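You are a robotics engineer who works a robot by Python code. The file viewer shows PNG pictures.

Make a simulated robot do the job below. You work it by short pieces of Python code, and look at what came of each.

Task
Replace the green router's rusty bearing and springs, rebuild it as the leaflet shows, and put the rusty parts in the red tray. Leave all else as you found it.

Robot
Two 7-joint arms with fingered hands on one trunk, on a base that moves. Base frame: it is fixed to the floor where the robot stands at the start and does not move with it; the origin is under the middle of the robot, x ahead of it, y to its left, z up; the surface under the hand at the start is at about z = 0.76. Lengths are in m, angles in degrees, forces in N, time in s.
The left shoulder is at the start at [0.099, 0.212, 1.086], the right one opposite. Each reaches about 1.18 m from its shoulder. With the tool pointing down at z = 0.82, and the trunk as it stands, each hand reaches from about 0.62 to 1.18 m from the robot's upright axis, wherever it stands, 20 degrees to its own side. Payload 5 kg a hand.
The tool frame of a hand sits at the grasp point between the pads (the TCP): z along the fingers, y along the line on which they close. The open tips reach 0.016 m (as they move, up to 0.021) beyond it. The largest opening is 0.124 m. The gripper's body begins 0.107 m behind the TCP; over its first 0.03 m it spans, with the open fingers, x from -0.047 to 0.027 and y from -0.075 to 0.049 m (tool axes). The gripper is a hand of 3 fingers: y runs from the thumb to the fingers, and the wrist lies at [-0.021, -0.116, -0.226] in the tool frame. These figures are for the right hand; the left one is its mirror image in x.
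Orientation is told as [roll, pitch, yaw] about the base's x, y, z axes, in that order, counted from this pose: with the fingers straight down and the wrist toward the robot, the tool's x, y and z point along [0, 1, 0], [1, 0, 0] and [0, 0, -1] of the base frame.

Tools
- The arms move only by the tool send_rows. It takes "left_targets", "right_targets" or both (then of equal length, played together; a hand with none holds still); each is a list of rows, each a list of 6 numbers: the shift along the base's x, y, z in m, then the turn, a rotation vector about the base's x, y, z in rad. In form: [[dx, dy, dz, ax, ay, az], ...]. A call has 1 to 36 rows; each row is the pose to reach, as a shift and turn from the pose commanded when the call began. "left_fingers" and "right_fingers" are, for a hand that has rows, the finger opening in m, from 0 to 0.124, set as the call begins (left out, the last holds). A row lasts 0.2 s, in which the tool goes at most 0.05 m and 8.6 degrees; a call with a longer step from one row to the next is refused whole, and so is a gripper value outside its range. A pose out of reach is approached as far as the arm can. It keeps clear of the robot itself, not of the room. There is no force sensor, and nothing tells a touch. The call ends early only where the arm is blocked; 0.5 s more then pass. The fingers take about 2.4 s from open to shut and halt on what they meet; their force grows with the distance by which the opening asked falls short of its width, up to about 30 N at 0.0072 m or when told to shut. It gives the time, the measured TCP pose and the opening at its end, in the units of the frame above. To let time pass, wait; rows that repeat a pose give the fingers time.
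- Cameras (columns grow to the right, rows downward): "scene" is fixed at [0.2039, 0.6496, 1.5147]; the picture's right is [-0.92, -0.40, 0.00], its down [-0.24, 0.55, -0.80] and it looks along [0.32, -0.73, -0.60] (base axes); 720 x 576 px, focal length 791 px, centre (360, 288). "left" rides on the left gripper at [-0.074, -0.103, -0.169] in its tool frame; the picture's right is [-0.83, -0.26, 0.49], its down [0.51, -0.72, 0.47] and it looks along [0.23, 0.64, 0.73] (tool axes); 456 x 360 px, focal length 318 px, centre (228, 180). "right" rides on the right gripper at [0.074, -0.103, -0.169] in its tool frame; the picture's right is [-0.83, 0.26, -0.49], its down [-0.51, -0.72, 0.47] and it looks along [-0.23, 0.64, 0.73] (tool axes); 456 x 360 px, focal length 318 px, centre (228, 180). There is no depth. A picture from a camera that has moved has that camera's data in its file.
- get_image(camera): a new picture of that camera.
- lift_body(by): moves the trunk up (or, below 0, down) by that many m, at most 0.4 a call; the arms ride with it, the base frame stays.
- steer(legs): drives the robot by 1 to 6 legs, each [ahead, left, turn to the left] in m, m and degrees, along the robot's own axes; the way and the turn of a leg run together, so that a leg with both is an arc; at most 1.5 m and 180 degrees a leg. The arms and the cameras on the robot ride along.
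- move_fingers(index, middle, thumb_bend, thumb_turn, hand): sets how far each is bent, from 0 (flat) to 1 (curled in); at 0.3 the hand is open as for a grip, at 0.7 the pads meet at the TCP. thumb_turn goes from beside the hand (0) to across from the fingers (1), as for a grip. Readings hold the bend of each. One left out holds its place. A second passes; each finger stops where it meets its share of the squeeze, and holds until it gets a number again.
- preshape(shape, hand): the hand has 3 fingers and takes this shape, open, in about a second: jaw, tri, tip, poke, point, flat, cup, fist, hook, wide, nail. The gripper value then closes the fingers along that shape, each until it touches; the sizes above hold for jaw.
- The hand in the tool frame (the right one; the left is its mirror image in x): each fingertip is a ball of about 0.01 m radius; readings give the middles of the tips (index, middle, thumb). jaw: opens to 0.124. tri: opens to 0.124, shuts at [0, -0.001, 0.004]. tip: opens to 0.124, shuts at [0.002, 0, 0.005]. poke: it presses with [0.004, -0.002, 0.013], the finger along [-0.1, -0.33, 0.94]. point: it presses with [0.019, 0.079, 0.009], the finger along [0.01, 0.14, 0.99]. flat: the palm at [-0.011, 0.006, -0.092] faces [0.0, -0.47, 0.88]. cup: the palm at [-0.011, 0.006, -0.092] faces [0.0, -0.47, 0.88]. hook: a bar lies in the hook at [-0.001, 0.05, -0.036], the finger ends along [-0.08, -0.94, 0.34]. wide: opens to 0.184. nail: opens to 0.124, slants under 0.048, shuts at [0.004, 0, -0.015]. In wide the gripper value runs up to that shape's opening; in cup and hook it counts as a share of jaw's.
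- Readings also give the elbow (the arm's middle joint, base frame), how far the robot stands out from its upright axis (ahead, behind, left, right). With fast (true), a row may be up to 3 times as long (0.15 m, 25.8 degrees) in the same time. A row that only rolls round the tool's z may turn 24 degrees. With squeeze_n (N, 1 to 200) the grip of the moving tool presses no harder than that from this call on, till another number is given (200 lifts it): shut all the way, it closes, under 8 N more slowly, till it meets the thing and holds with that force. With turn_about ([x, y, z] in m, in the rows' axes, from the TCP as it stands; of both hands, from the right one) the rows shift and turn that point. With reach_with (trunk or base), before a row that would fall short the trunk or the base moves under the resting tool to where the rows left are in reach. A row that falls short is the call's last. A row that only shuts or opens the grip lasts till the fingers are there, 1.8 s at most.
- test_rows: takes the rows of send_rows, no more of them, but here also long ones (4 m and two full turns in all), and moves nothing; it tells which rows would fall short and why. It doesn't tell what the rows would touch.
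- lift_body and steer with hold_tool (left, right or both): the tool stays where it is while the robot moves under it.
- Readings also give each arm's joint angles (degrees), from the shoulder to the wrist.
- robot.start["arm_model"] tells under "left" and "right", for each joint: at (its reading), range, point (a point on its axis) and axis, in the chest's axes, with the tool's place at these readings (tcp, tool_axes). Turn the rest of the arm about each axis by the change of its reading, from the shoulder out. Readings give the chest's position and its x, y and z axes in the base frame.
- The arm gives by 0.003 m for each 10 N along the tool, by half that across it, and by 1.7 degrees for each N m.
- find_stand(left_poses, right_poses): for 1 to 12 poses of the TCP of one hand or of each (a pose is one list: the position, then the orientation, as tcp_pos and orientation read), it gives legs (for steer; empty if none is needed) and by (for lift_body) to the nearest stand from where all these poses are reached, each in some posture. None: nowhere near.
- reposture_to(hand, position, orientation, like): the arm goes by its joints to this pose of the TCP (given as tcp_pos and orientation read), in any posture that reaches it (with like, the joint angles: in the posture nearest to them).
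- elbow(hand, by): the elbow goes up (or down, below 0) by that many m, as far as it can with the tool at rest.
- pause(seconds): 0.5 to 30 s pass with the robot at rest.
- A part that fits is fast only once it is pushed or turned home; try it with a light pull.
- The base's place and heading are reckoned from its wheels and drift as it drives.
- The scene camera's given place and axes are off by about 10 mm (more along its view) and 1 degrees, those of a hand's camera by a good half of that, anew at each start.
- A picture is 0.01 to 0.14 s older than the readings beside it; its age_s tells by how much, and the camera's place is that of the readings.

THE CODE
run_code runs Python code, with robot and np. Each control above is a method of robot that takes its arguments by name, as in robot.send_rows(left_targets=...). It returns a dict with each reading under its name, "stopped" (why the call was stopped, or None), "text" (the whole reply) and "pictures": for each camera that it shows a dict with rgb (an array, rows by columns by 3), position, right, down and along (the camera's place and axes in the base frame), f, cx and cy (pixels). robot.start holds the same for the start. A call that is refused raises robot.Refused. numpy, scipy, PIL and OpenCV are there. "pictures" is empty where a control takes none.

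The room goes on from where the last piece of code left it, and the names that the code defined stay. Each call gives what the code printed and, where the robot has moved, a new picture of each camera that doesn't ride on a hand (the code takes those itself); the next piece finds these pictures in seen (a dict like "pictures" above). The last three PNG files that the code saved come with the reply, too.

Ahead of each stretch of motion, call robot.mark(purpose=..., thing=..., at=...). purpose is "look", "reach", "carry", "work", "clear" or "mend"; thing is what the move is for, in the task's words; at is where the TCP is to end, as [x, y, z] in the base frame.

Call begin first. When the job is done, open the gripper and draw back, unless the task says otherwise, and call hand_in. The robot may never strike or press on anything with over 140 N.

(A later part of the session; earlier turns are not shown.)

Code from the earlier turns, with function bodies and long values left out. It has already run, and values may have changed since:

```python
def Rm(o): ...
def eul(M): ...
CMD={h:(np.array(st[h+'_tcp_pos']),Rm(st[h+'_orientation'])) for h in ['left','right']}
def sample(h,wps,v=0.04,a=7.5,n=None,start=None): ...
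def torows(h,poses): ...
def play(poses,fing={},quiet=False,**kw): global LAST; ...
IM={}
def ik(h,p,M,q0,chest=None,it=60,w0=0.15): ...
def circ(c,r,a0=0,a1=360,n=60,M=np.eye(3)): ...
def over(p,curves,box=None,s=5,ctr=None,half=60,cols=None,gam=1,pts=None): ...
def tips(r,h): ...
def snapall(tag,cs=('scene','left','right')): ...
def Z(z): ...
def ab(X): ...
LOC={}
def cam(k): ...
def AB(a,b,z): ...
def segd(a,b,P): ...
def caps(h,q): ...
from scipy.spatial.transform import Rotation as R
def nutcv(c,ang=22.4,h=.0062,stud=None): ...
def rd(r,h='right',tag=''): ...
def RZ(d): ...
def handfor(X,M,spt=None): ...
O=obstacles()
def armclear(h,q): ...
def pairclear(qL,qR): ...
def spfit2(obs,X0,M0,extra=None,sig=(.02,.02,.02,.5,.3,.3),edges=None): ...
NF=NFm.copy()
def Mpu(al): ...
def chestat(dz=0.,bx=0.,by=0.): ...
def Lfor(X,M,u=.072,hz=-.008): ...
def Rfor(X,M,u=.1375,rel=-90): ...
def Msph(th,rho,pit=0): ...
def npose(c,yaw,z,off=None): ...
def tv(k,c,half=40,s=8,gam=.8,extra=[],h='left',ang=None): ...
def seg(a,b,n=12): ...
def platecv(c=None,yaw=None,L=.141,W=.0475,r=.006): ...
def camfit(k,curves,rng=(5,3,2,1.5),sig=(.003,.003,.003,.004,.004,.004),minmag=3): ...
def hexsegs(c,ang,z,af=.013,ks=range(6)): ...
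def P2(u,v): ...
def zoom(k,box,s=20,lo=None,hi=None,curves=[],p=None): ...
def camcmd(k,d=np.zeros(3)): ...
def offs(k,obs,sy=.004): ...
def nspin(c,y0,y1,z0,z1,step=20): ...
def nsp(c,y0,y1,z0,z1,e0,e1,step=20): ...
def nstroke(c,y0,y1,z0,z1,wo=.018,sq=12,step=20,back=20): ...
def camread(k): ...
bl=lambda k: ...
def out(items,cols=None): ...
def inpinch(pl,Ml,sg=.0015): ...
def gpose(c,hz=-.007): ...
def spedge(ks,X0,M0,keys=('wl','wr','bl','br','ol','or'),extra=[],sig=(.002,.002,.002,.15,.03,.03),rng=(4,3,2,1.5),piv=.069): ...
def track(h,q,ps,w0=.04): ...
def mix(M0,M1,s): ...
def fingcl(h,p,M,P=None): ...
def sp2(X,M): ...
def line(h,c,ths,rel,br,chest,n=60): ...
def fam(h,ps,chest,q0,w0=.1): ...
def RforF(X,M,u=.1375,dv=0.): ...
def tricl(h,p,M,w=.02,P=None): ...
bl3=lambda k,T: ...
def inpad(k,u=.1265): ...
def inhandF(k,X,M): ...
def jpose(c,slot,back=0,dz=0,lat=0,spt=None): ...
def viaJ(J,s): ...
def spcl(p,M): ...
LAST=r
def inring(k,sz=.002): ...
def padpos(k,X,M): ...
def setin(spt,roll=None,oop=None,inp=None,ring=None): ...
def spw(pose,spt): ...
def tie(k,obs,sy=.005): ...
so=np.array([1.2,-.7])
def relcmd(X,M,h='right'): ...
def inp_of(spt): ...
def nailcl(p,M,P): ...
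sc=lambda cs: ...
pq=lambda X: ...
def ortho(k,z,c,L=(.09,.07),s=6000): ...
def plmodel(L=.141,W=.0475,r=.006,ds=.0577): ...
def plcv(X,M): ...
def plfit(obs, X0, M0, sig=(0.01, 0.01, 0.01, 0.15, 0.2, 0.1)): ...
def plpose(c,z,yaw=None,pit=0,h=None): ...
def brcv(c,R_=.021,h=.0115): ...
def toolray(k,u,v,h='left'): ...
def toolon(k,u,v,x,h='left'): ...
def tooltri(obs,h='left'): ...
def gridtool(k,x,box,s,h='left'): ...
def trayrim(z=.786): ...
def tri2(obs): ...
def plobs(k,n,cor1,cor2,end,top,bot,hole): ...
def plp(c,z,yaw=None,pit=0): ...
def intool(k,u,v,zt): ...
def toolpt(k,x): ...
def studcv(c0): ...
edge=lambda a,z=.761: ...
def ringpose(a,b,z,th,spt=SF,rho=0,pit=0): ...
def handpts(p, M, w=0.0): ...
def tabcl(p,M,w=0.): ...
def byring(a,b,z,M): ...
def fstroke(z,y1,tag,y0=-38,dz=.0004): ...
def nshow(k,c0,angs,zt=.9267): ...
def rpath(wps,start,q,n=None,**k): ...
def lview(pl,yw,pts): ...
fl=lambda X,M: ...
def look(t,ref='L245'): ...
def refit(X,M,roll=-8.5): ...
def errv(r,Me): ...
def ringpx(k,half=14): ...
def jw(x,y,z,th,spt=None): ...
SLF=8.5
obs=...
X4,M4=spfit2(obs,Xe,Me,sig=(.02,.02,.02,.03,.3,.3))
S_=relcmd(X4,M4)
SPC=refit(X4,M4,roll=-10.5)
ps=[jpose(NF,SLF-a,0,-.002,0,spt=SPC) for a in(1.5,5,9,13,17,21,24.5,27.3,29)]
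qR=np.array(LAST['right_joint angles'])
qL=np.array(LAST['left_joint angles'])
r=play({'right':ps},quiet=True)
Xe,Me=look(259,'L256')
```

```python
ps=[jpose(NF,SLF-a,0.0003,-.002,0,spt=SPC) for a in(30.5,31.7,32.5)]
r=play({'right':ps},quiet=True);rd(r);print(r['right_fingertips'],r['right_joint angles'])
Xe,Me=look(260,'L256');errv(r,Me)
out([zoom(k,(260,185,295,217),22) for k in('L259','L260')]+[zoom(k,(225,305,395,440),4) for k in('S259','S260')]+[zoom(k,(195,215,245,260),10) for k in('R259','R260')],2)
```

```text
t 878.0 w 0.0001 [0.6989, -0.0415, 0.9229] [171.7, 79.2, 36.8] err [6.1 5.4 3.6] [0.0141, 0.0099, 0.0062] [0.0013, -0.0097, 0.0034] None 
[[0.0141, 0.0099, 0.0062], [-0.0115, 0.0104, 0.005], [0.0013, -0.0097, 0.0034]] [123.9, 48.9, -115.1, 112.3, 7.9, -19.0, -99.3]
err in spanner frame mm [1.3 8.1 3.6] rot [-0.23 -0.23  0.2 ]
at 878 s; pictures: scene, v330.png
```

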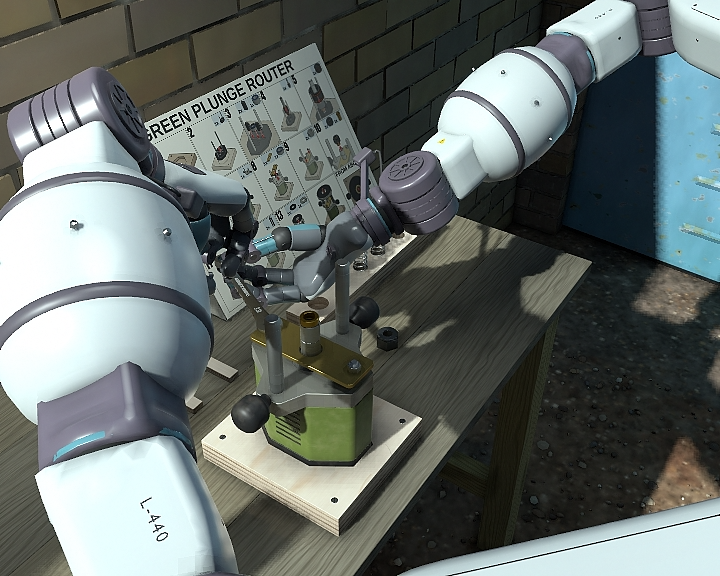

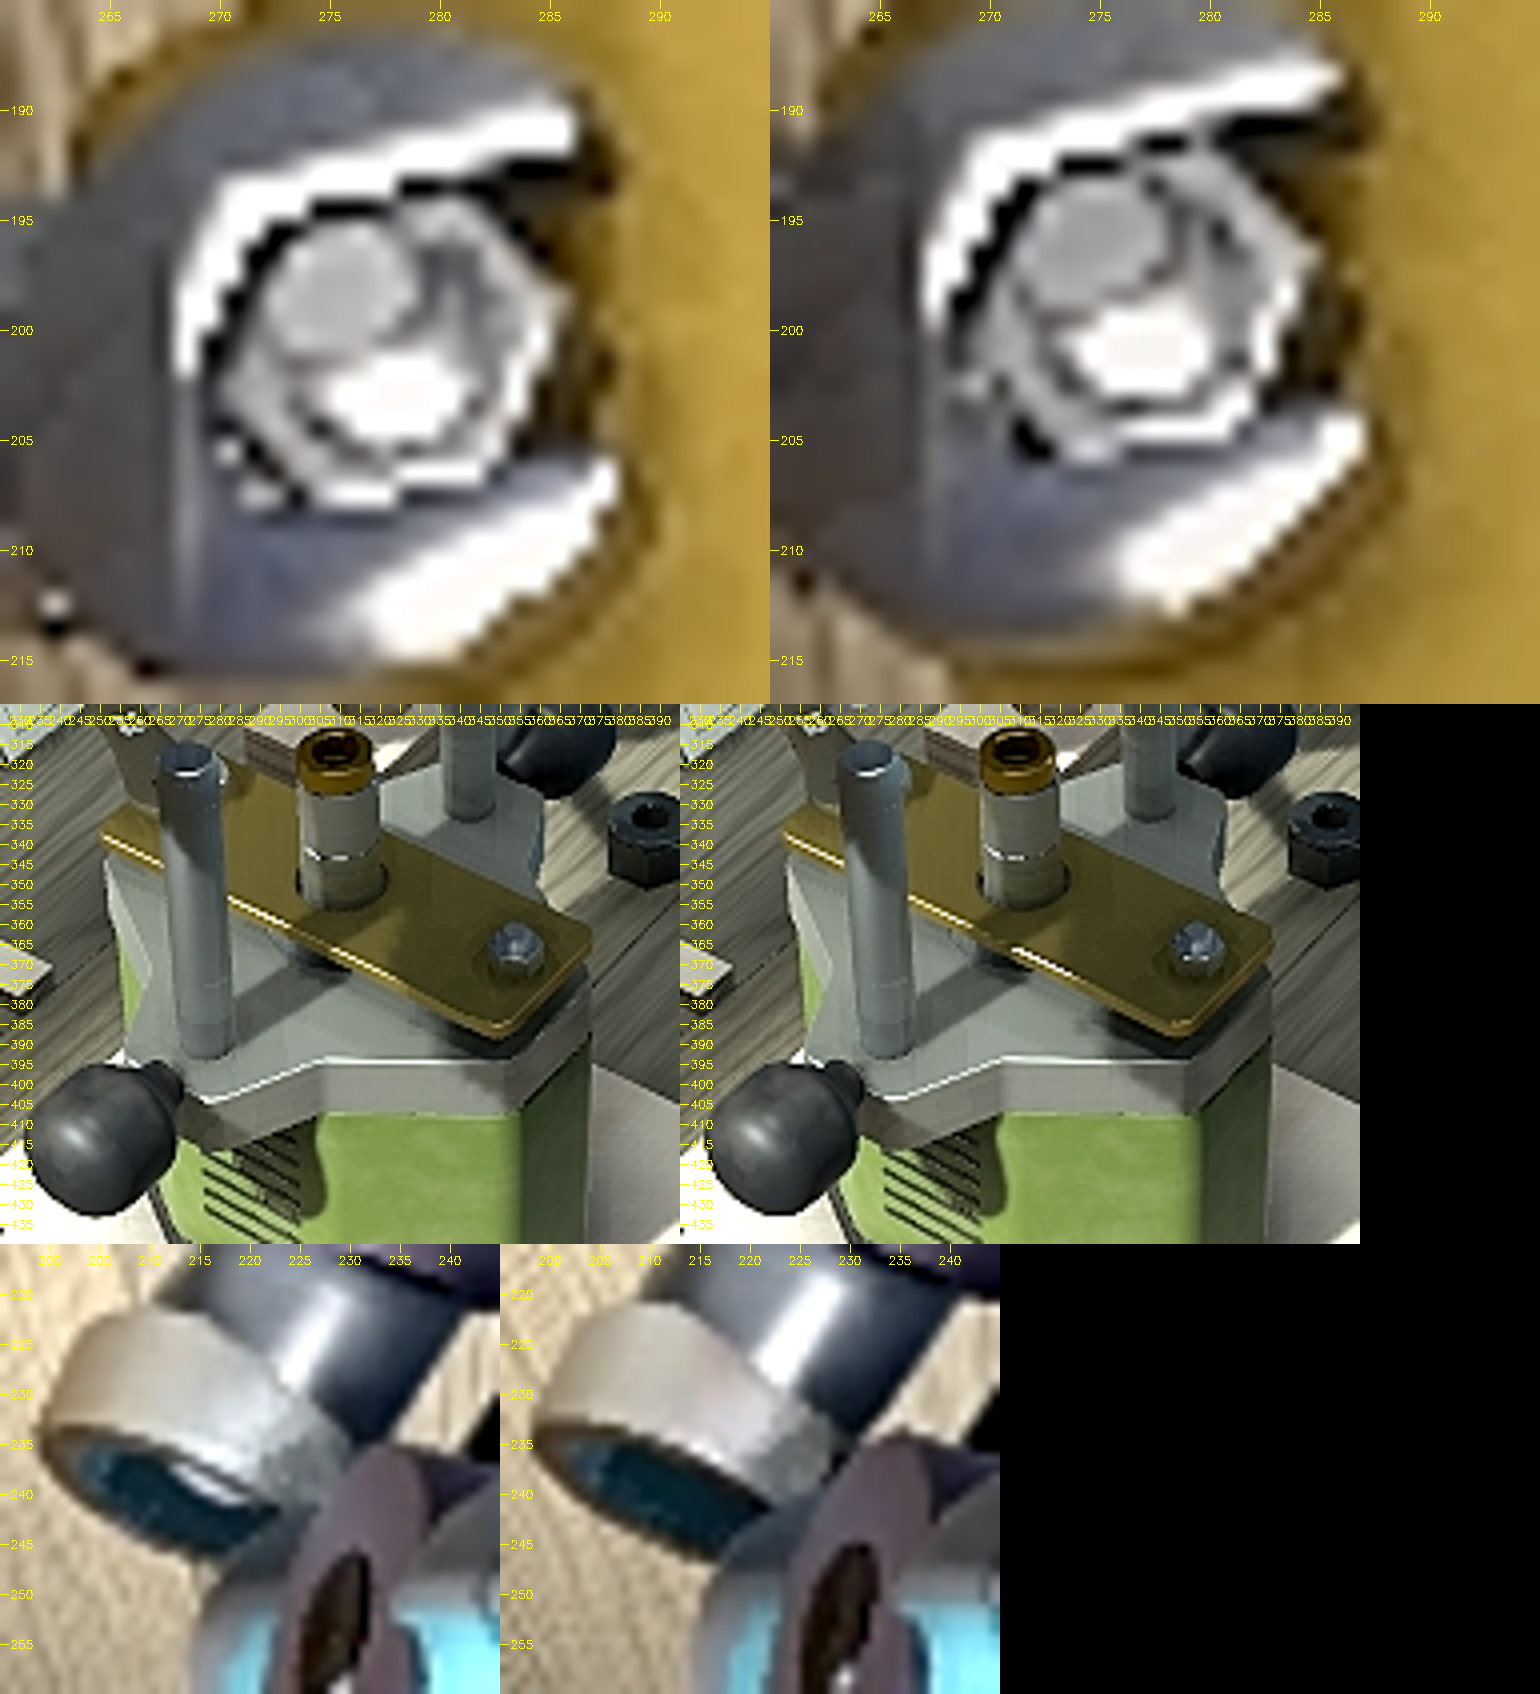

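```python
sl=SLF-27.5
off=[jpose(NF,s,b,dz,0,spt=SPC) for s,b,dz in((SLF-30,.0005,-.002),(sl,.001,-.001),(sl,.006,0),(sl,.014,.001),(sl,.024,.006))]
robot.mark(purpose='clear',thing='far plate nut',at=[float(v) for v in off[-1][0]])
r=play({'right':off},quiet=True);rd(r);print(r['right_fingertips'],r['right_joint angles'])
Xe,Me=look(261,'L256');errv(r,Me)
out([zoom('L261',(225,170,300,230),13,curves=sp2(Xe,Me)),zoom('L261',(260,187,295,217),24,curves=nutcv(NF,9)[:1]),zoom('R261',(350,295,456,360),9,curves=sp2(Xe,Me)),zoom('R261',(195,215,245,260),12)],2)
```

```text
t 879.5 w 0.0003 [0.7226, -0.0428, 0.932] [173.6, 79.2, 43.4] err [-0.4  3.   4.7] [0.0127, 0.0087, 0.0043] [0.0014, -0.0087, 0.0018] None 
[[0.0127, 0.0087, 0.0043], [-0.0115, 0.0104, 0.005], [0.0014, -0.0087, 0.0018]] [127.5, 47.2, -118.5, 106.4, 9.9, -9.0, -100.3]
err in spanner frame mm [-2.1  2.3  4.7] rot [ 0.05 -0.01 -0.07]
at 879 s; pictures: scene, v331.png
```

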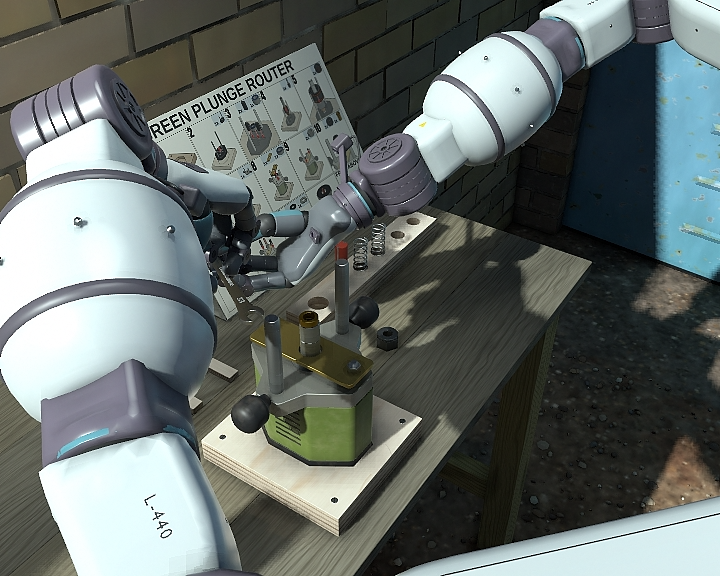

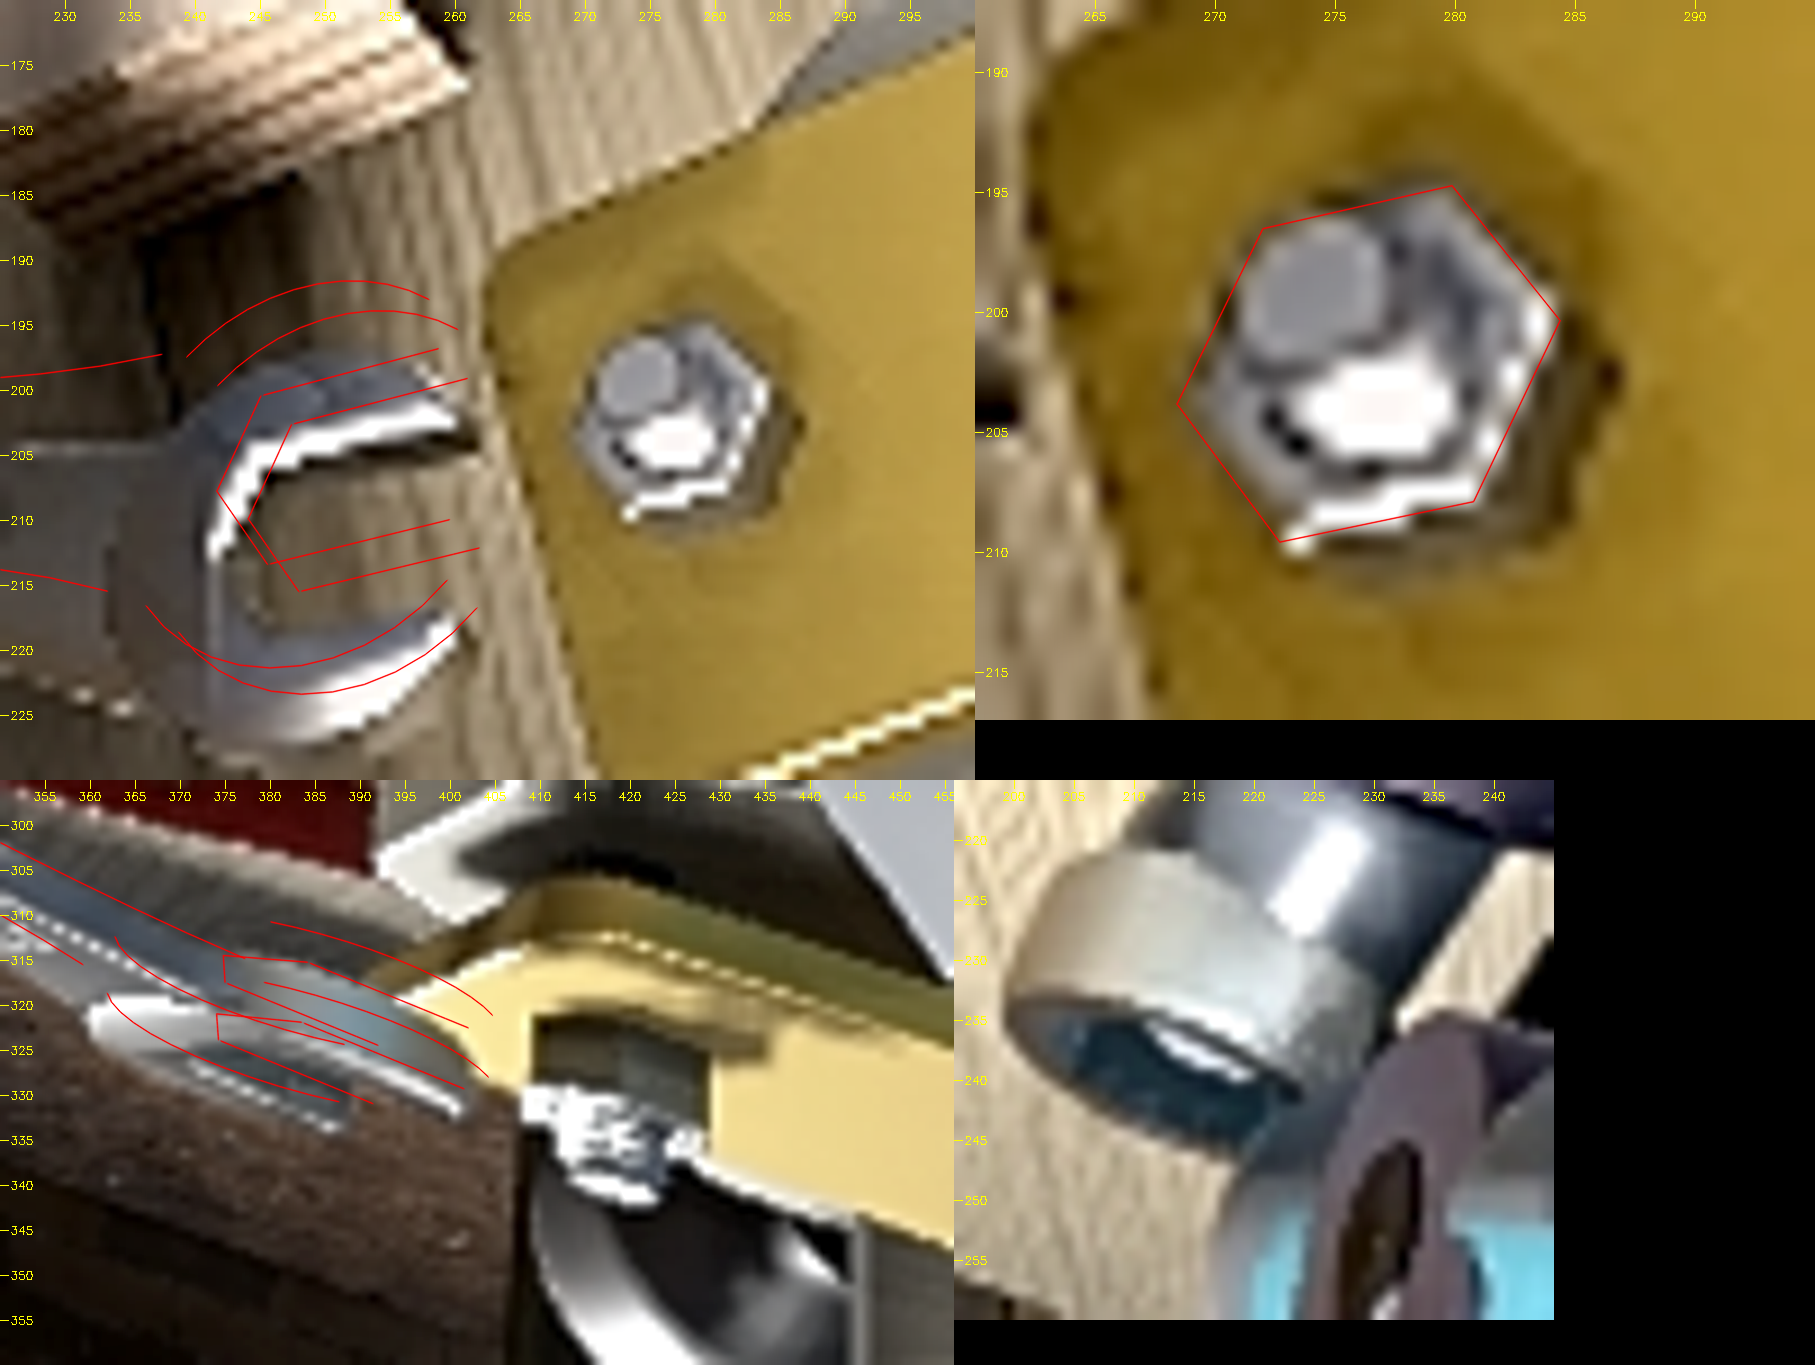

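```python
XH=AB(.7764,.2888,.7668);MHm=RZ(-10.3)
kk=[k for k in IM if k[0]=='S'][:3];print(kk)
disc=[circ(AB(.856,.1296,.8005),.08)]
SPC=setin(SPC,inp=4,oop=1.5)
DISC=np.array([AB(.856+r_*np.cos(t),.1296+r_*np.sin(t),.8005) for r_ in(.08,.06,.04) for t in np.linspace(0,2*np.pi,40)])
def laypose(a,b,th,rho,dz=0.):
    M=Msph(th,rho,0);cs=np.concatenate(sp2(np.zeros(3),M));jaw=cs[(cs@M[:,0])<.02][:,2].min();rg=cs[(cs@M[:,0])>.135][:,2].min()
    pit=np.degrees((rg-jaw)/.1495);M=R.from_rotvec(RZ(th)[:,1]*np.radians(pit)).as_matrix()@M
    X=AB(a,b,0)-M@[.1495,0,-.00275];X[2]=.761+dz-np.concatenate(sp2(np.zeros(3),M))[:,2].min();return X,M
def lowest(p,M,w=0.): return min(min(a[2],b[2])-r for a,b,r in handpts(p,M,w))
def disccl(p,M,w=0.): return min(segd(a,b,DISC).min()-r for a,b,r in handpts(p,M,w))
qR=np.array(LAST['right_joint angles'])
for dzt in(.1,0,-.1):
  ch=chestat(dzt)
  for a,b in((.78,.29),(.82,.29),(.86,.29),(.90,.29),(.926,.29)):
    row=[]
    for th,rho in((-10,-55),(-10,-68),(-22,-68)):
        X,M=laypose(a,b,th,rho);p,Mh=handfor(X,M,SPC);q=qR.copy();p0,M0=CMD['right']
        for s in np.linspace(0,1,10)[1:]: q,e=ik('right',p0*(1-s)+p*s,mix(M0,Mh,s),q,chest=ch,it=25)
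        row.append('%s j4 %d j6 %d low %.3f disc %.3f'%('ok' if e<.001 else '%.3f'%e,q[3],q[5],lowest(p,Mh,.006)-.761,disccl(p,Mh,.02)))
    print(dzt,a,b,row)
out([over(cam(kk[1]),sp2(XH,MHm)+disc,box=(0,250,300,576),s=4,gam=.7),over(cam('S235'),sp2(XH,MHm)+sp2(XH-RZ(-10.3)[:,0]*.12,MHm)+disc,box=(0,250,300,576),s=4,gam=.7)])
```

```text
['S3', 'S0', 'S4']
0.1 0.78 0.29 ['ok j4 50 j6 71 low 0.002 disc 0.011', 'ok j4 38 j6 81 low 0.005 disc 0.023', '0.165 j4 41 j6 -81 low 0.005 disc 0.035']
0.1 0.82 0.29 ['ok j4 35 j6 72 low 0.002 disc -0.012', '0.002 j4 10 j6 81 low 0.005 disc 0.001', '0.217 j4 25 j6 -81 low 0.005 disc 0.010']
0.1 0.86 0.29 ['0.010 j4 4 j6 73 low 0.002 disc -0.008', '0.033 j4 16 j6 80 low 0.005 disc -0.006', '0.033 j4 17 j6 80 low 0.005 disc -0.004']
0.1 0.9 0.29 ['0.043 j4 14 j6 71 low 0.002 disc -0.007', '0.061 j4 17 j6 78 low 0.005 disc -0.005', '0.064 j4 14 j6 79 low 0.005 disc -0.002']
0.1 0.926 0.29 ['0.064 j4 15 j6 70 low 0.002 disc -0.008', '0.084 j4 5 j6 77 low 0.005 disc 0.001', '0.078 j4 8 j6 75 low 0.005 disc 0.003']
0 0.78 0.29 ['0.186 j4 64 j6 -77 low 0.002 disc 0.011', '0.193 j4 56 j6 -87 low 0.005 disc 0.023', '0.132 j4 53 j6 -88 low 0.005 disc 0.035']
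0 0.82 0.29 ['ok j4 51 j6 77 low 0.002 disc -0.012', '0.229 j4 45 j6 -87 low 0.005 disc 0.001', '0.170 j4 42 j6 -88 low 0.005 disc 0.010']
0 0.86 0.29 ['ok j4 37 j6 78 low 0.002 disc -0.008', '0.273 j4 32 j6 -87 low 0.005 disc -0.006', '0.219 j4 27 j6 -88 low 0.005 disc -0.004']
0 0.9 0.29 ['0.008 j4 14 j6 79 low 0.002 disc -0.007', '0.032 j4 4 j6 86 low 0.005 disc -0.005', '0.275 j4 12 j6 -87 low 0.005 disc -0.002']
0 0.926 0.29 ['0.029 j4 4 j6 79 low 0.002 disc -0.008', '0.051 j4 5 j6 85 low 0.005 disc 0.001', '0.282 j4 7 j6 -86 low 0.005 disc 0.003']
-0.1 0.78 0.29 ['0.165 j4 70 j6 -85 low 0.002 disc 0.011', '0.175 j4 62 j6 -95 low 0.005 disc 0.023', '0.111 j4 60 j6 -96 low 0.005 disc 0.035']
-0.1 0.82 0.29 ['0.195 j4 62 j6 -86 low 0.002 disc -0.012', '0.208 j4 53 j6 -94 low 0.005 disc 0.001', '0.146 j4 51 j6 -96 low 0.005 disc 0.010']
-0.1 0.86 0.29 ['0.228 j4 53 j6 -86 low 0.002 disc -0.008', '0.245 j4 42 j6 -94 low 0.005 disc -0.006', '0.186 j4 39 j6 -95 low 0.005 disc -0.004']
-0.1 0.9 0.29 ['0.266 j4 41 j6 -86 low 0.002 disc -0.007', '0.292 j4 27 j6 -93 low 0.005 disc -0.005', '0.242 j4 21 j6 -94 low 0.005 disc -0.002']
-0.1 0.926 0.29 ['0.296 j4 32 j6 -86 low 0.002 disc -0.008', '0.332 j4 14 j6 -93 low 0.005 disc 0.001', '0.278 j4 13 j6 -93 low 0.005 disc 0.003']
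Traceback (most recent call last):
  File "code422", line 22, in <module>
    out([over(cam(kk[1]),sp2(XH,MHm)+disc,box=(0,250,300,576),s=4,gam=.7),over(cam('S235'),sp2(XH,MHm)+sp2(XH-RZ(-10.3)[:,0]*.12,MHm)+disc,box=(0,250,300,576),s=4,gam=.7)])
                                                                               ~~~^^^^^^^^
  File "code32", line 47, in cam
    def cam(k): return CI[k] if k in CI else LOC[k] if k in LOC else corr(IM[k],db=DB if k in PRE else None)
                                                                          ~~^^^
KeyError: 'S235'
at 879 s; pictures: none, as the robot has not moved
```

```python
import inspect, linecache
print(list(O.keys()))
print(CMD)
snapall(262)
out([cam('S262')['rgb'],cam('S3')['rgb'],cam('L262')['rgb'],cam('R262')['rgb']],2)
```

```text
['cols', 'body', 'leaf', 'rack']
{'left': (array([0.632, 0.085, 0.995]), array([[ 0.9994, -0.0349,  0.    ],
       [-0.0349, -0.9994, -0.    ],
       [ 0.    ,  0.    , -1.    ]])), 'right': (array([ 0.723 , -0.0458,  0.9273]), array([[ 0.7631,  0.1359,  0.6318],
       [-0.6459,  0.128 ,  0.7526],
       [ 0.0214, -0.9824,  0.1854]]))}
at 879 s; pictures: v332.png
```

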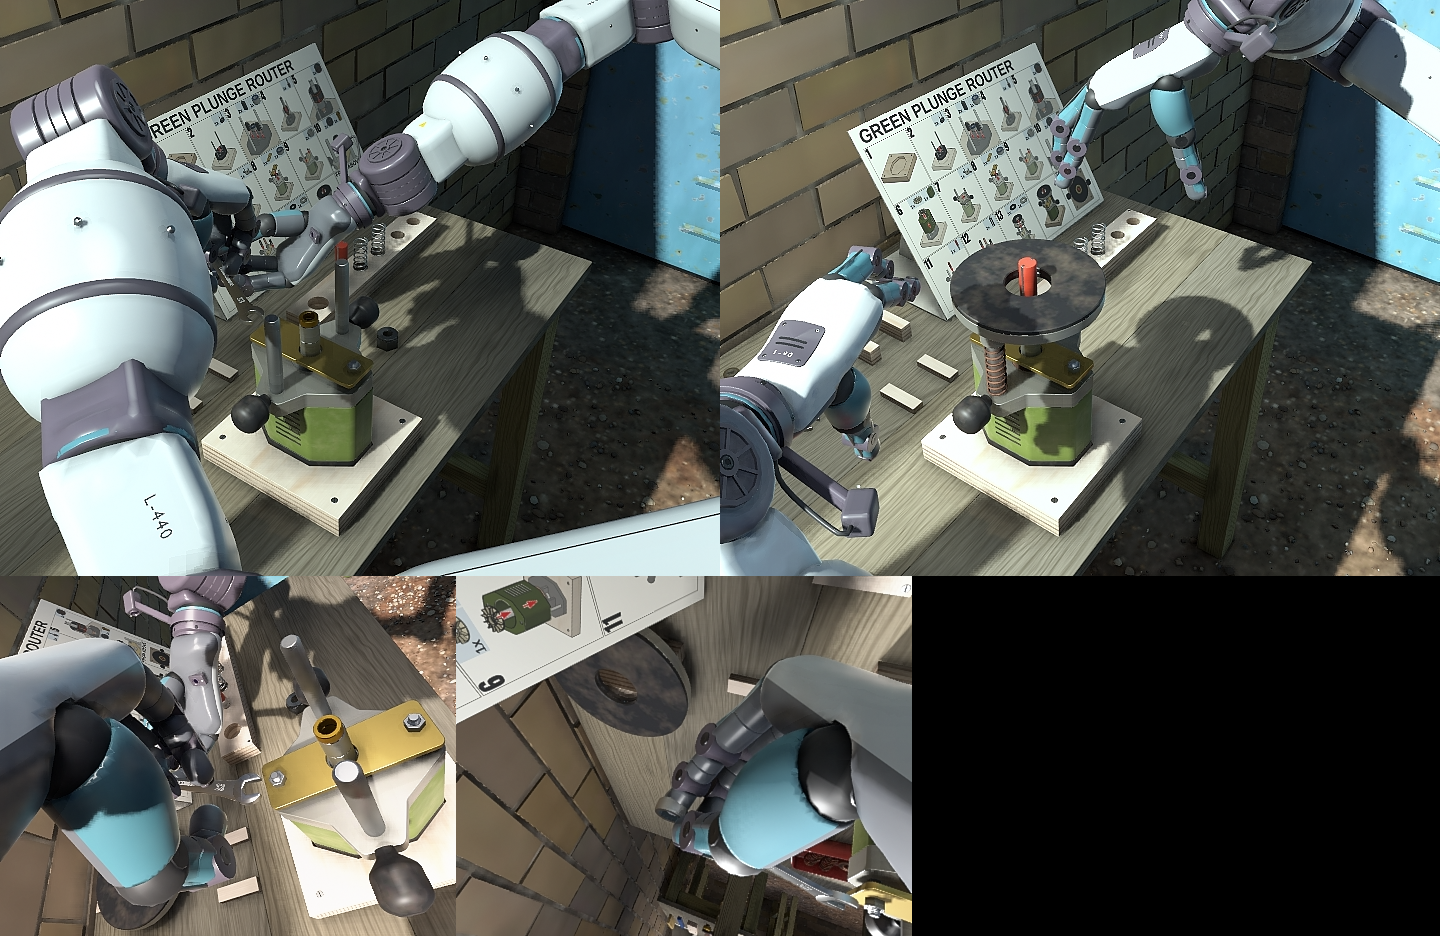

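```python
qR=np.array(LAST['right_joint angles']);qL=np.array(LAST['left_joint angles']);print(qR,qL)
print(inp_of(SPC))
for a,b,th,rho in((.78,.29,-10,-62),(.78,.295,-10,-68),(.79,.30,-10,-65),(.80,.305,-10,-65),(.76,.29,-10,-65)):
    X,M=laypose(a,b,th,rho,.002);pl,Ml=handfor(X,M,SPC)
    Xm,Mm=AB(.635,.20,.915),Msph(-25,-25,0);pm,Mhm=handfor(Xm,Mm,SPC)
    Xn,Mn=laypose(a,b,th,rho+8,.05);pn,Mhn=handfor(Xn,Mn,SPC)
    ps=sample('right',[(pm,Mhm),(pn,Mhn),(pl,Ml,.02)],v=.035,a=6.5)
    tr=track('right',qR,ps)
    print(a,b,th,rho,len(ps),pl.round(3),eul(Ml).round(0),'low',round(lowest(pl,Ml,.006)-.761,4),'disc',round(disccl(pl,Ml,.04),3))
    print('  e',[round(e,3) for q,e in tr]);print('  cl',[round(armclear('right',q),3) for q,e in tr]);print('  ',tr[-1][0].round(0))
r=robot.test_rows(right_targets=torows('right',ps));print(r['text'][:600])
print(O['leaf'].min(0),O['leaf'].max(0))
```

```text
[ 127.5   47.2 -118.5  106.4    9.9   -9.  -100.3] [110.3  39.9 -66.3  91.2 106.3 -78.8 -42.8]
[-10.5   1.5   4. ]
0.78 0.29 -10 -62 13 [0.804 0.14  0.785] [  4.  39. -99.] low 0.0058 disc 0.014
  e [np.float64(0.0), np.float64(0.0), np.float64(0.0), np.float64(0.0), np.float64(0.0), np.float64(0.0), np.float64(0.0), np.float64(0.0), np.float64(0.0), np.float64(0.0), np.float64(0.0), np.float64(0.0), np.float64(0.0)]
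  cl [np.float64(0.07), np.float64(0.086), np.float64(0.092), np.float64(0.086), np.float64(0.082), np.float64(0.084), np.float64(0.091), np.float64(0.093), np.float64(0.085), np.float64(0.077), np.float64(0.063), np.float64(0.048), np.float64(0.04)]
   [ 119.    2. -106.   49.  -83.   73.  -31.]
0.78 0.295 -10 -68 14 [0.805 0.146 0.785] [  3.  33. -99.] low 0.0069 disc 0.022
  e [np.float64(0.0), np.float64(0.0), np.float64(0.0), np.float64(0.0), np.float64(0.0), np.float64(0.0), np.float64(0.0), np.float64(0.0), np.float64(0.0), np.float64(0.0), np.float64(0.0), np.float64(0.0), np.float64(0.0), np.float64(0.0)]
  cl [np.float64(0.07), np.float64(0.086), np.float64(0.092), np.float64(0.086), np.float64(0.082), np.float64(0.085), np.float64(0.091), np.float64(0.1), np.float64(0.097), np.float64(0.092), np.float64(0.074), np.float64(0.056), np.float64(0.038), np.float64(0.028)]
   [ 118.   -3. -105.   43.  -86.   79.  -33.]
0.79 0.3 -10 -65 13 [0.815 0.149 0.785] [  3.  36. -99.] low 0.0063 disc 0.017
  e [np.float64(0.0), np.float64(0.0), np.float64(0.0), np.float64(0.0), np.float64(0.0), np.float64(0.0), np.float64(0.0), np.float64(0.0), np.float64(0.0), np.float64(0.0), np.float64(0.0), np.float64(0.0), np.float64(0.0)]
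  cl [np.float64(0.07), np.float64(0.087), np.float64(0.091), np.float64(0.085), np.float64(0.082), np.float64(0.085), np.float64(0.093), np.float64(0.096), np.float64(0.089), np.float64(0.078), np.float64(0.06), np.float64(0.04), np.float64(0.029)]
   [ 118.   -3. -106.   41.  -84.   77.  -35.]
0.8 0.305 -10 -65 13 [0.826 0.152 0.785] [  3.  36. -99.] low 0.0063 disc 0.015
  e [np.float64(0.0), np.float64(0.0), np.float64(0.0), np.float64(0.0), np.float64(0.0), np.float64(0.0), np.float64(0.0), np.float64(0.0), np.float64(0.0), np.float64(0.0), np.float64(0.0), np.float64(0.0), np.float64(0.0)]
  cl [np.float64(0.07), np.float64(0.087), np.float64(0.091), np.float64(0.085), np.float64(0.081), np.float64(0.084), np.float64(0.092), np.float64(0.096), np.float64(0.089), np.float64(0.076), np.float64(0.056), np.float64(0.035), np.float64(0.024)]
   [ 117.   -5. -105.   36.  -84.   77.  -38.]
0.76 0.29 -10 -65 13 [0.784 0.145 0.785] [  3.  36. -99.] low 0.0063 disc 0.032
  e [np.float64(0.0), np.float64(0.0), np.float64(0.0), np.float64(0.0), np.float64(0.0), np.float64(0.0), np.float64(0.0), np.float64(0.0), np.float64(0.0), np.float64(0.0), np.float64(0.0), np.float64(0.0), np.float64(0.0)]
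  cl [np.float64(0.07), np.float64(0.087), np.float64(0.091), np.float64(0.085), np.float64(0.083), np.float64(0.089), np.float64(0.091), np.float64(0.09), np.float64(0.089), np.float64(0.077), np.float64(0.061), np.float64(0.044), np.float64(0.035)]
   [ 119.    2. -106.   53.  -85.   75.  -28.]
right hand would fall short: row 10, 11, 12, 13 (row 10: the arm would meet the other arm; short by 0.021 m and 5.0 degrees; the last pose is in reach with the trunk moved by -0.1 m; with reach_with the robot looks for a place from which the rows are in reach)
right fingertips at the last pose, as now bent (base frame): [[0.796, 0.138, 0.78], [0.772, 0.142, 0.778], [0.786, 0.153, 0.792]]
[ 0.6948 -0.5445  0.763 ] [ 0.9124 -0.1037  1.0248]
at 879 s; pictures: scene
```

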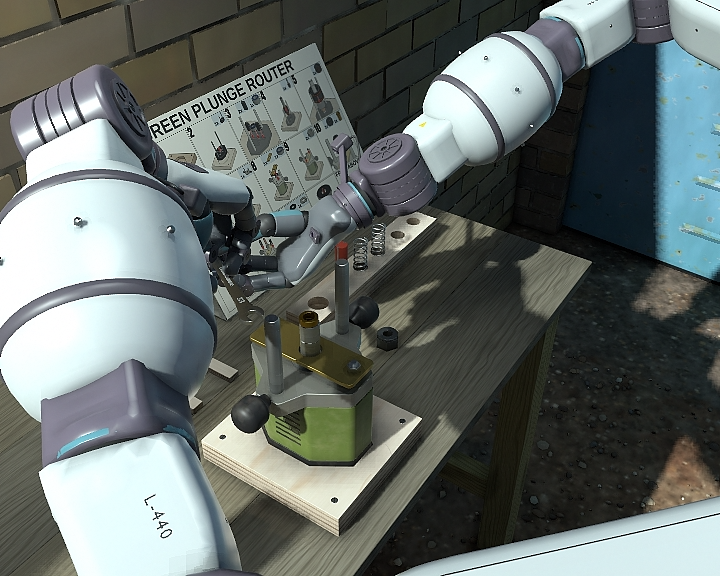

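```python
PK=np.array([-.004,-.002,.013]);PD=np.array([.1,-.33,.94]);PB=PK-.010*PD   # left poke ball centre
def pokepose(a,b,z,yaw,tilt):
    M=RZ(yaw)@Rm([0,-tilt,0]);return AB(a,b,z)-M@PB,M
print(Rm([0,-20,0])@PD)
def wallcl(h,q): return min(.99-max(ab(a)[0],ab(b)[0])-r for _,a,b,r in caps(h,q))
for W1 in(([.73,.40,.97],[0,0,-80]),([.76,.38,.95],[0,0,-70])):
    ps=sample('left',[(np.array(W1[0]),Rm(W1[1]))]);tr=track('left',qL,ps);q1=tr[-1][0]
    print(W1,q1.round(0),round(tr[-1][1],4),round(wallcl('left',q1),3),lview(W1[0],W1[1][2],[AB(.78,.295,.77),AB(.63,.295,.77),AB(.926,.29,.77)]))
    qr=track('right',qR,sample('right',[(pm,Mhm),(pn,Mhn),(pl,Ml,.02)],v=.035,a=6.5))[-1][0];print(' pair',round(pairclear(q1,qr),3))
for dzt in(.1,0):
  ch=chestat(dzt)
  for yaw,tilt in((-10,20),(-10,10),(-40,20),(-40,5),(-70,10),(-10,0)):
    q=q1.copy();p0,M0=np.array(W1[0]),Rm(W1[1]);row=[]
    for a in(.78,.85,.92):
        p,M=pokepose(a,.29,.775,yaw,tilt)
        for s in np.linspace(0,1,8)[1:]: q,e=ik('left',p0*(1-s)+p*s,mix(M0,M,s),q,chest=ch,it=25,w0=.04)
        p0,M0=p,M;row.append((round(float(e),3),q.round(0).astype(int).tolist()))
    print(dzt,yaw,tilt,row[0],row[2])
```

```text
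[ 0.0114  0.1    -0.9962]
([0.73, 0.4, 0.97], [0, 0, -80]) [113.  50. -69.  62. 113. -86. -68.] 0.0 0.287 ([[220.0, 163.0], [308.0, 138.0], [154.0, 180.0]], array([0.639, 0.489, 1.139]))
 pair 0.169
([0.76, 0.38, 0.95], [0, 0, -70]) [110.  48. -66.  62. 107. -80. -59.] 0.0 0.252 ([[254.0, 145.0], [359.0, 129.0], [181.0, 153.0]], array([0.655, 0.451, 1.119]))
 pair 0.152
0.1 -10 20 (0.0, [87, 38, -65, 86, 24, -45, 49]) (0.0, [97, 21, -68, 53, 36, -33, 34])
0.1 -10 10 (0.0, [96, 37, -74, 81, 39, -49, 45]) (0.0, [102, 18, -71, 44, 52, -40, 23])
0.1 -40 20 (0.0, [92, 39, -67, 74, 82, -30, -17]) (0.0, [99, 15, -54, 30, 95, -39, -53])
0.1 -40 5 (0.0, [99, 35, -73, 68, 80, -45, -12]) (0.017, [109, 2, -61, 4, 94, -50, -54])
0.1 -70 10 (0.0, [97, 27, -60, 49, 103, -63, -64]) (0.078, [105, 8, -57, 14, 104, -67, -81])
0.1 -10 0 (0.0, [102, 34, -79, 74, 53, -55, 37]) (0.0, [107, 9, -72, 27, 64, -47, 8])
0 -10 20 (0.0, [100, 43, -68, 96, 30, -53, 51]) (0.0, [106, 28, -68, 67, 38, -44, 38])
0 -10 10 (0.0, [108, 41, -73, 91, 44, -58, 46]) (0.0, [111, 24, -71, 59, 51, -50, 29])
0 -40 20 (0.0, [102, 44, -67, 85, 77, -37, -6]) (0.0, [106, 25, -60, 51, 88, -41, -30])
0 -40 5 (0.0, [109, 39, -72, 79, 78, -52, -4]) (0.0, [114, 18, -65, 38, 85, -55, -28])
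0 -70 10 (0.0, [106, 33, -61, 63, 102, -65, -52]) (0.032, [120, 5, -55, 4, 101, -73, -81])
0 -10 0 (0.0, [113, 38, -77, 84, 56, -63, 40]) (0.0, [115, 19, -73, 48, 61, -57, 20])
at 879 s; pictures: none, as the robot has not moved
```

```python
W1=(np.array([.76,.38,.95]),Rm([0,0,-70]))
LA,LB,LT,LR=.775,.295,-10,-63
Xm,Mm=AB(.635,.20,.915),Msph(-25,-25,0);pm,Mhm=handfor(Xm,Mm,SPC)
Xn,Mn=laypose(LA,LB,LT,LR+1,.03);pn,Mhn=handfor(Xn,Mn,SPC)
pr=sample('right',[(pm,Mhm),(pn,Mhn)],v=.03,a=5.5)
plft=sample('left',[([.67,.17,1.0],Rm([0,0,-86])),W1],v=.042)
N=len(pr)+1;pr=[CMD['right']]+pr;plft=plft+[plft[-1]]*(N-len(plft))
tR=track('right',qR,pr);tL=track('left',qL,plft)
pc=[round(float(pairclear(a[0],b[0])),3) for a,b in zip(tL,tR)];print(pc)
print([round(float(armclear('right',q)),3) for q,e in tR],[round(float(armclear('left',q)),3) for q,e in tL])
print([round(float(min(segd(*[spw(p,SPC)[0]+spw(p,SPC)[1][:,0]*s for s in(-.012,.16)],P).min() for P in O.values())),3) for p in pr])
r=robot.test_rows(left_targets=torows('left',plft),right_targets=torows('right',pr));print(r['text'][:300])
if min(pc)>.01 and 'short' not in r['text'][:200]:
    robot.mark(purpose='carry',thing='spanner (back to its place on the bench)',at=[float(v) for v in pn])
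    r=play({'left':plft,'right':pr},quiet=True);rd(r);rd(r,'left');print(r['right_joint angles'],r['chest position'],armclear('right',np.array(r['right_joint angles'])))
    snapall(263);LOC['R263']=camread('R263');LOC['L263']=camread('L263');Xe,Me=spw(CMD['right'],SPC)
    out([over(cam('S263'),sc(sp2(Xe,Me)),box=(0,100,480,500),s=2,gam=.8),over(cam('L263'),sp2(Xe,Me),box=(0,0,456,360),s=2,gam=.8),over(cam('R263'),sp2(Xe,Me),box=(0,0,456,360),s=2,gam=.8),over(cam('L263'),sp2(Xe,Me),box=(210,70,400,190),s=5,gam=.8)],2)
```

```text
[0.194, 0.218, 0.238, 0.255, 0.273, 0.293, 0.313, 0.333, 0.334, 0.315, 0.284, 0.25, 0.215, 0.179, 0.162]
[0.062, 0.069, 0.081, 0.095, 0.09, 0.085, 0.082, 0.083, 0.087, 0.095, 0.092, 0.086, 0.079, 0.065, 0.055] [0.097, 0.11, 0.131, 0.154, 0.182, 0.206, 0.229, 0.243, 0.239, 0.239, 0.239, 0.239, 0.239, 0.239, 0.239]
[0.012, 0.009, 0.013, 0.022, 0.029, 0.036, 0.044, 0.054, 0.059, 0.061, 0.068, 0.079, 0.089, 0.096, 0.1]
every row is in reach
left fingertips at the last pose, as now bent (base frame): [[0.761, 0.36, 0.967], [0.768, 0.388, 1.01], [0.749, 0.398, 0.97]]
right fingertips at the last pose, as now bent (base frame): [[0.812, 0.14, 0.807], [0.787, 0.144, 0.805], [0.802, 0.155, 0.82]]
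 t 883.1 w 0.0003 [0.7967, 0.1462, 0.8157] [3.3, 38.4, -99.5] err [-2.9 -0.1  3.1] [0.0131, 0.0097, 0.0062] [0.0014, -0.0087, 0.0018] None 
 t 883.1 w 0.0188 [0.7572, 0.3793, 0.9506] [-0.1, 0.1, -70.0] err [-2.8 -0.7  0.6] [-0.0045, 0.0201, -0.0137] [-0.0032, -0.0198, -0.0169] None 
[132.5, -4.5, -134.5, 51.2, -51.2, 62.0, -36.3] [-0.056, -0.0009, 1.1775] 0.07025655814111875
at 883 s; pictures: scene, v333.png
```

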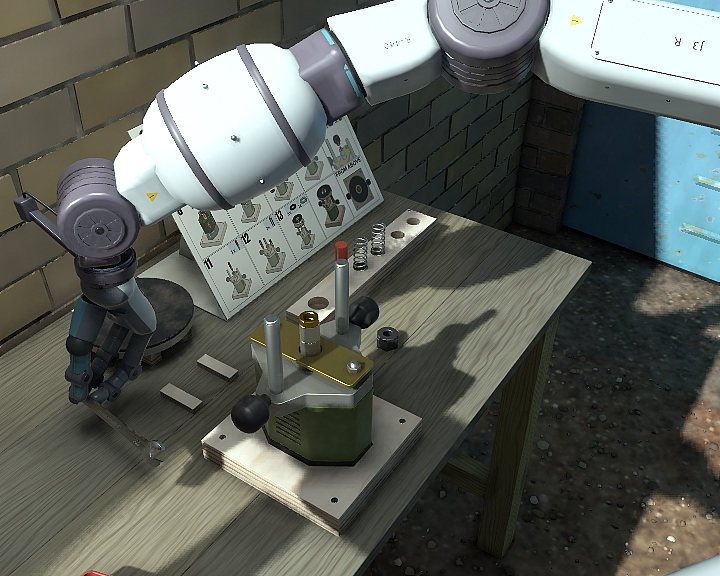

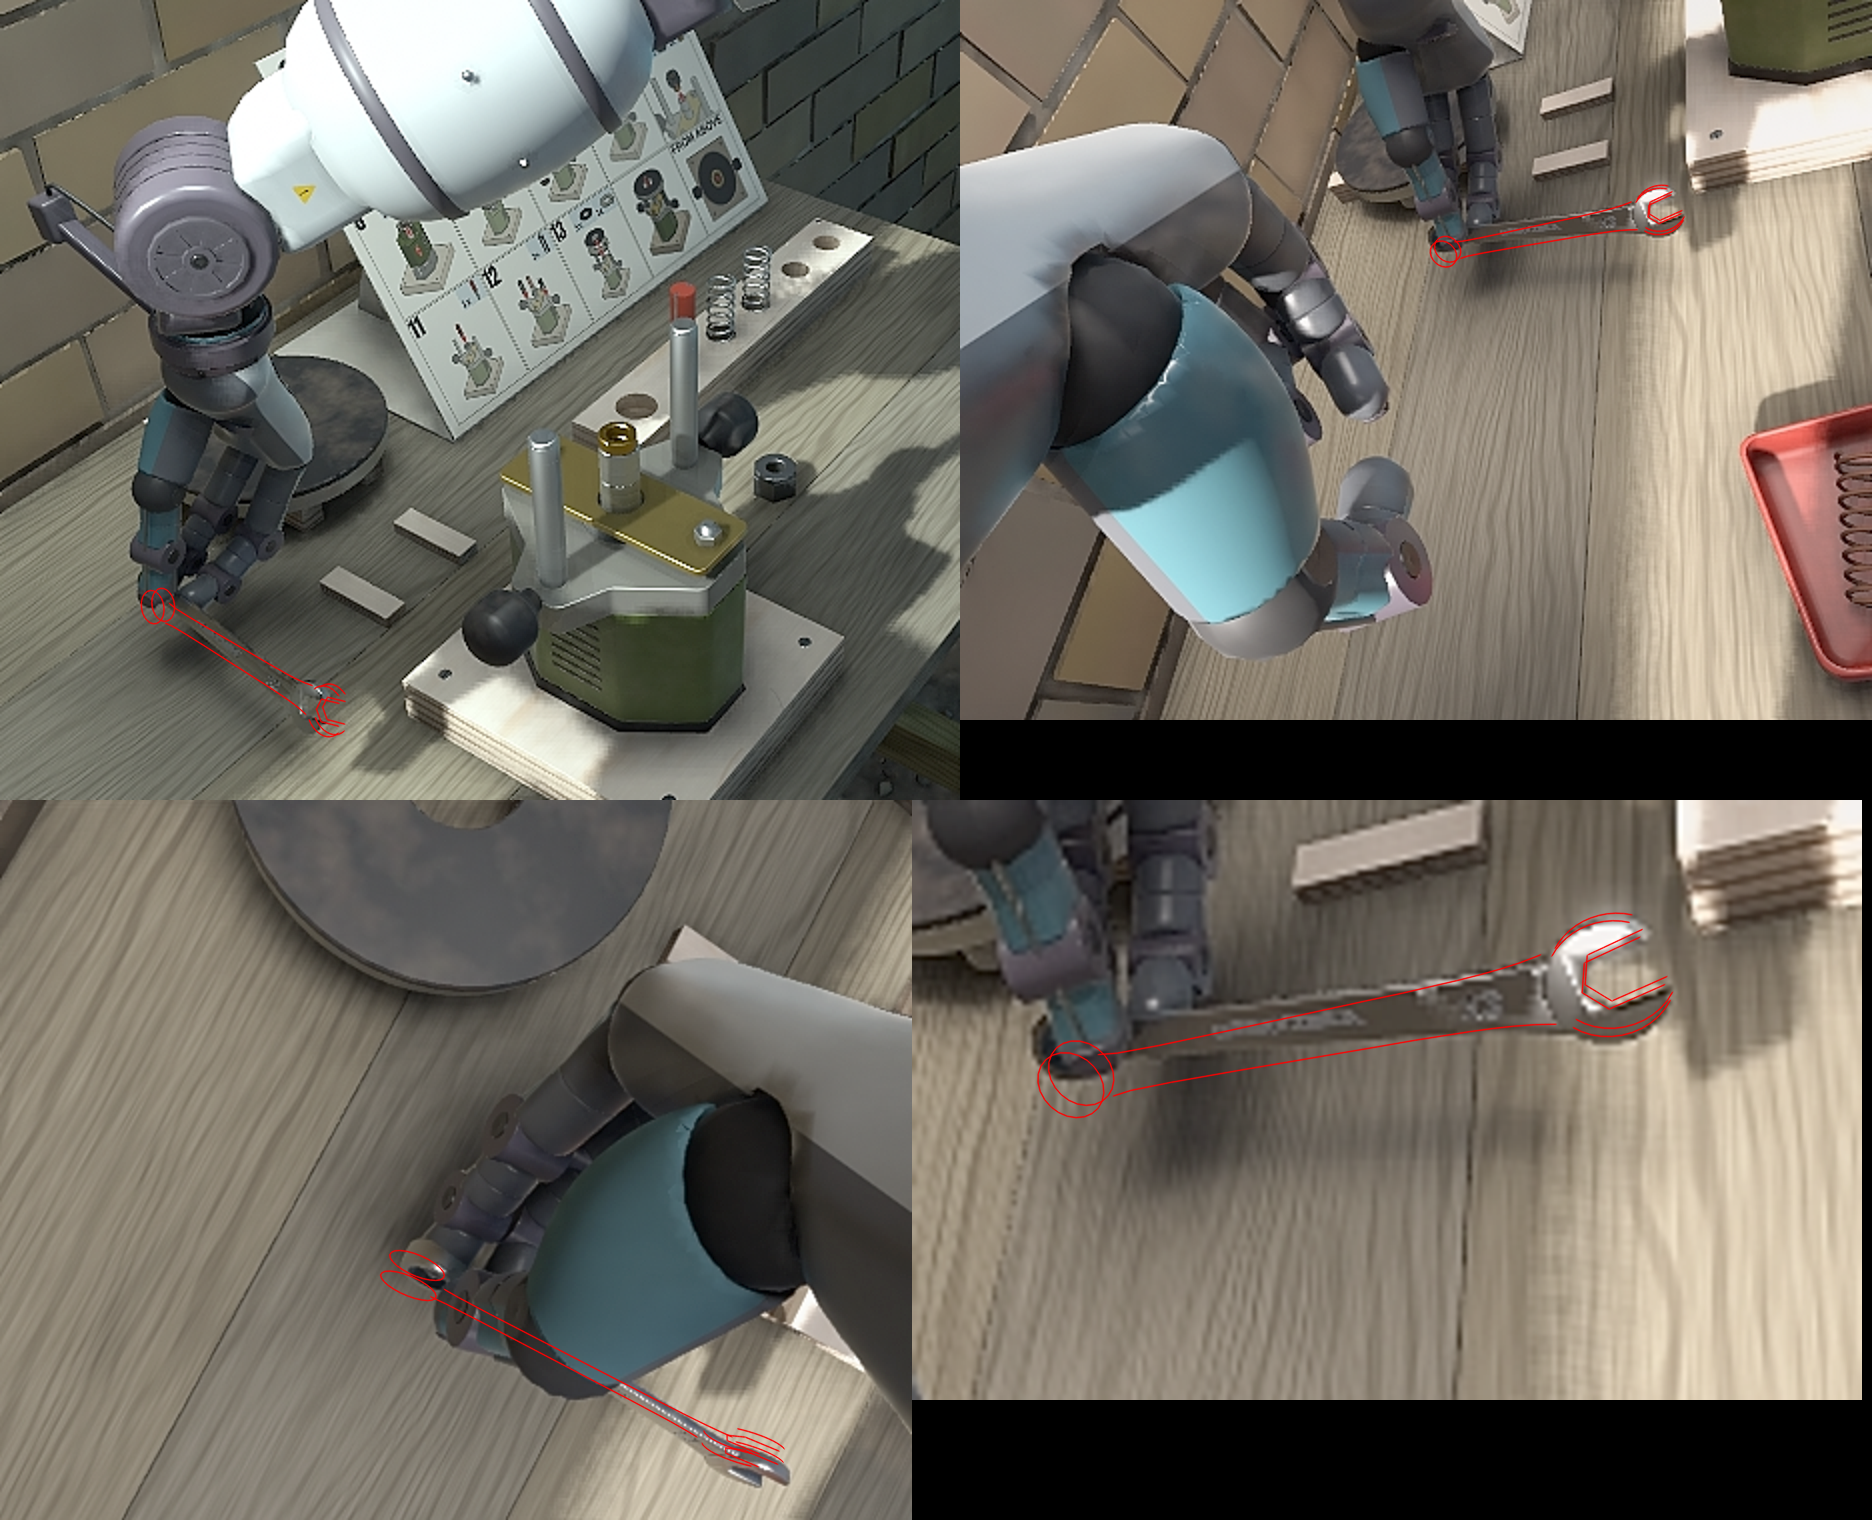

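```python
p0,M0=CMD['right']
r=play({'right':[(p0-Z(d),M0) for d in(.012,.024,.031,.0335)]},quiet=True);rd(r);print(tips(r,'right'),r['right_bend'],armclear('right',np.array(r['right_joint angles'])))
snapall(264);LOC['R264']=camread('R264');LOC['L264']=camread('L264')
out([zoom('L264',(220,85,380,175),6),zoom('S264',(55,380,185,500),6),zoom('R264',(170,190,420,360),4)],2)
```

```text
t 884.3 w 0.0002 [0.8013, 0.1485, 0.7847] [3.5, 38.7, -99.2] err [1.7 2.2 5.6] [0.0131, 0.0097, 0.0062] [0.0014, -0.0087, 0.0018] None 
[[0.8139 0.1422 0.7744]
 [0.7876 0.146  0.7755]
 [0.804  0.156  0.7888]] [0.68, 0.7, 0.7, 1.0] 0.03825566343406894
at 884 s; pictures: scene, v334.png
```

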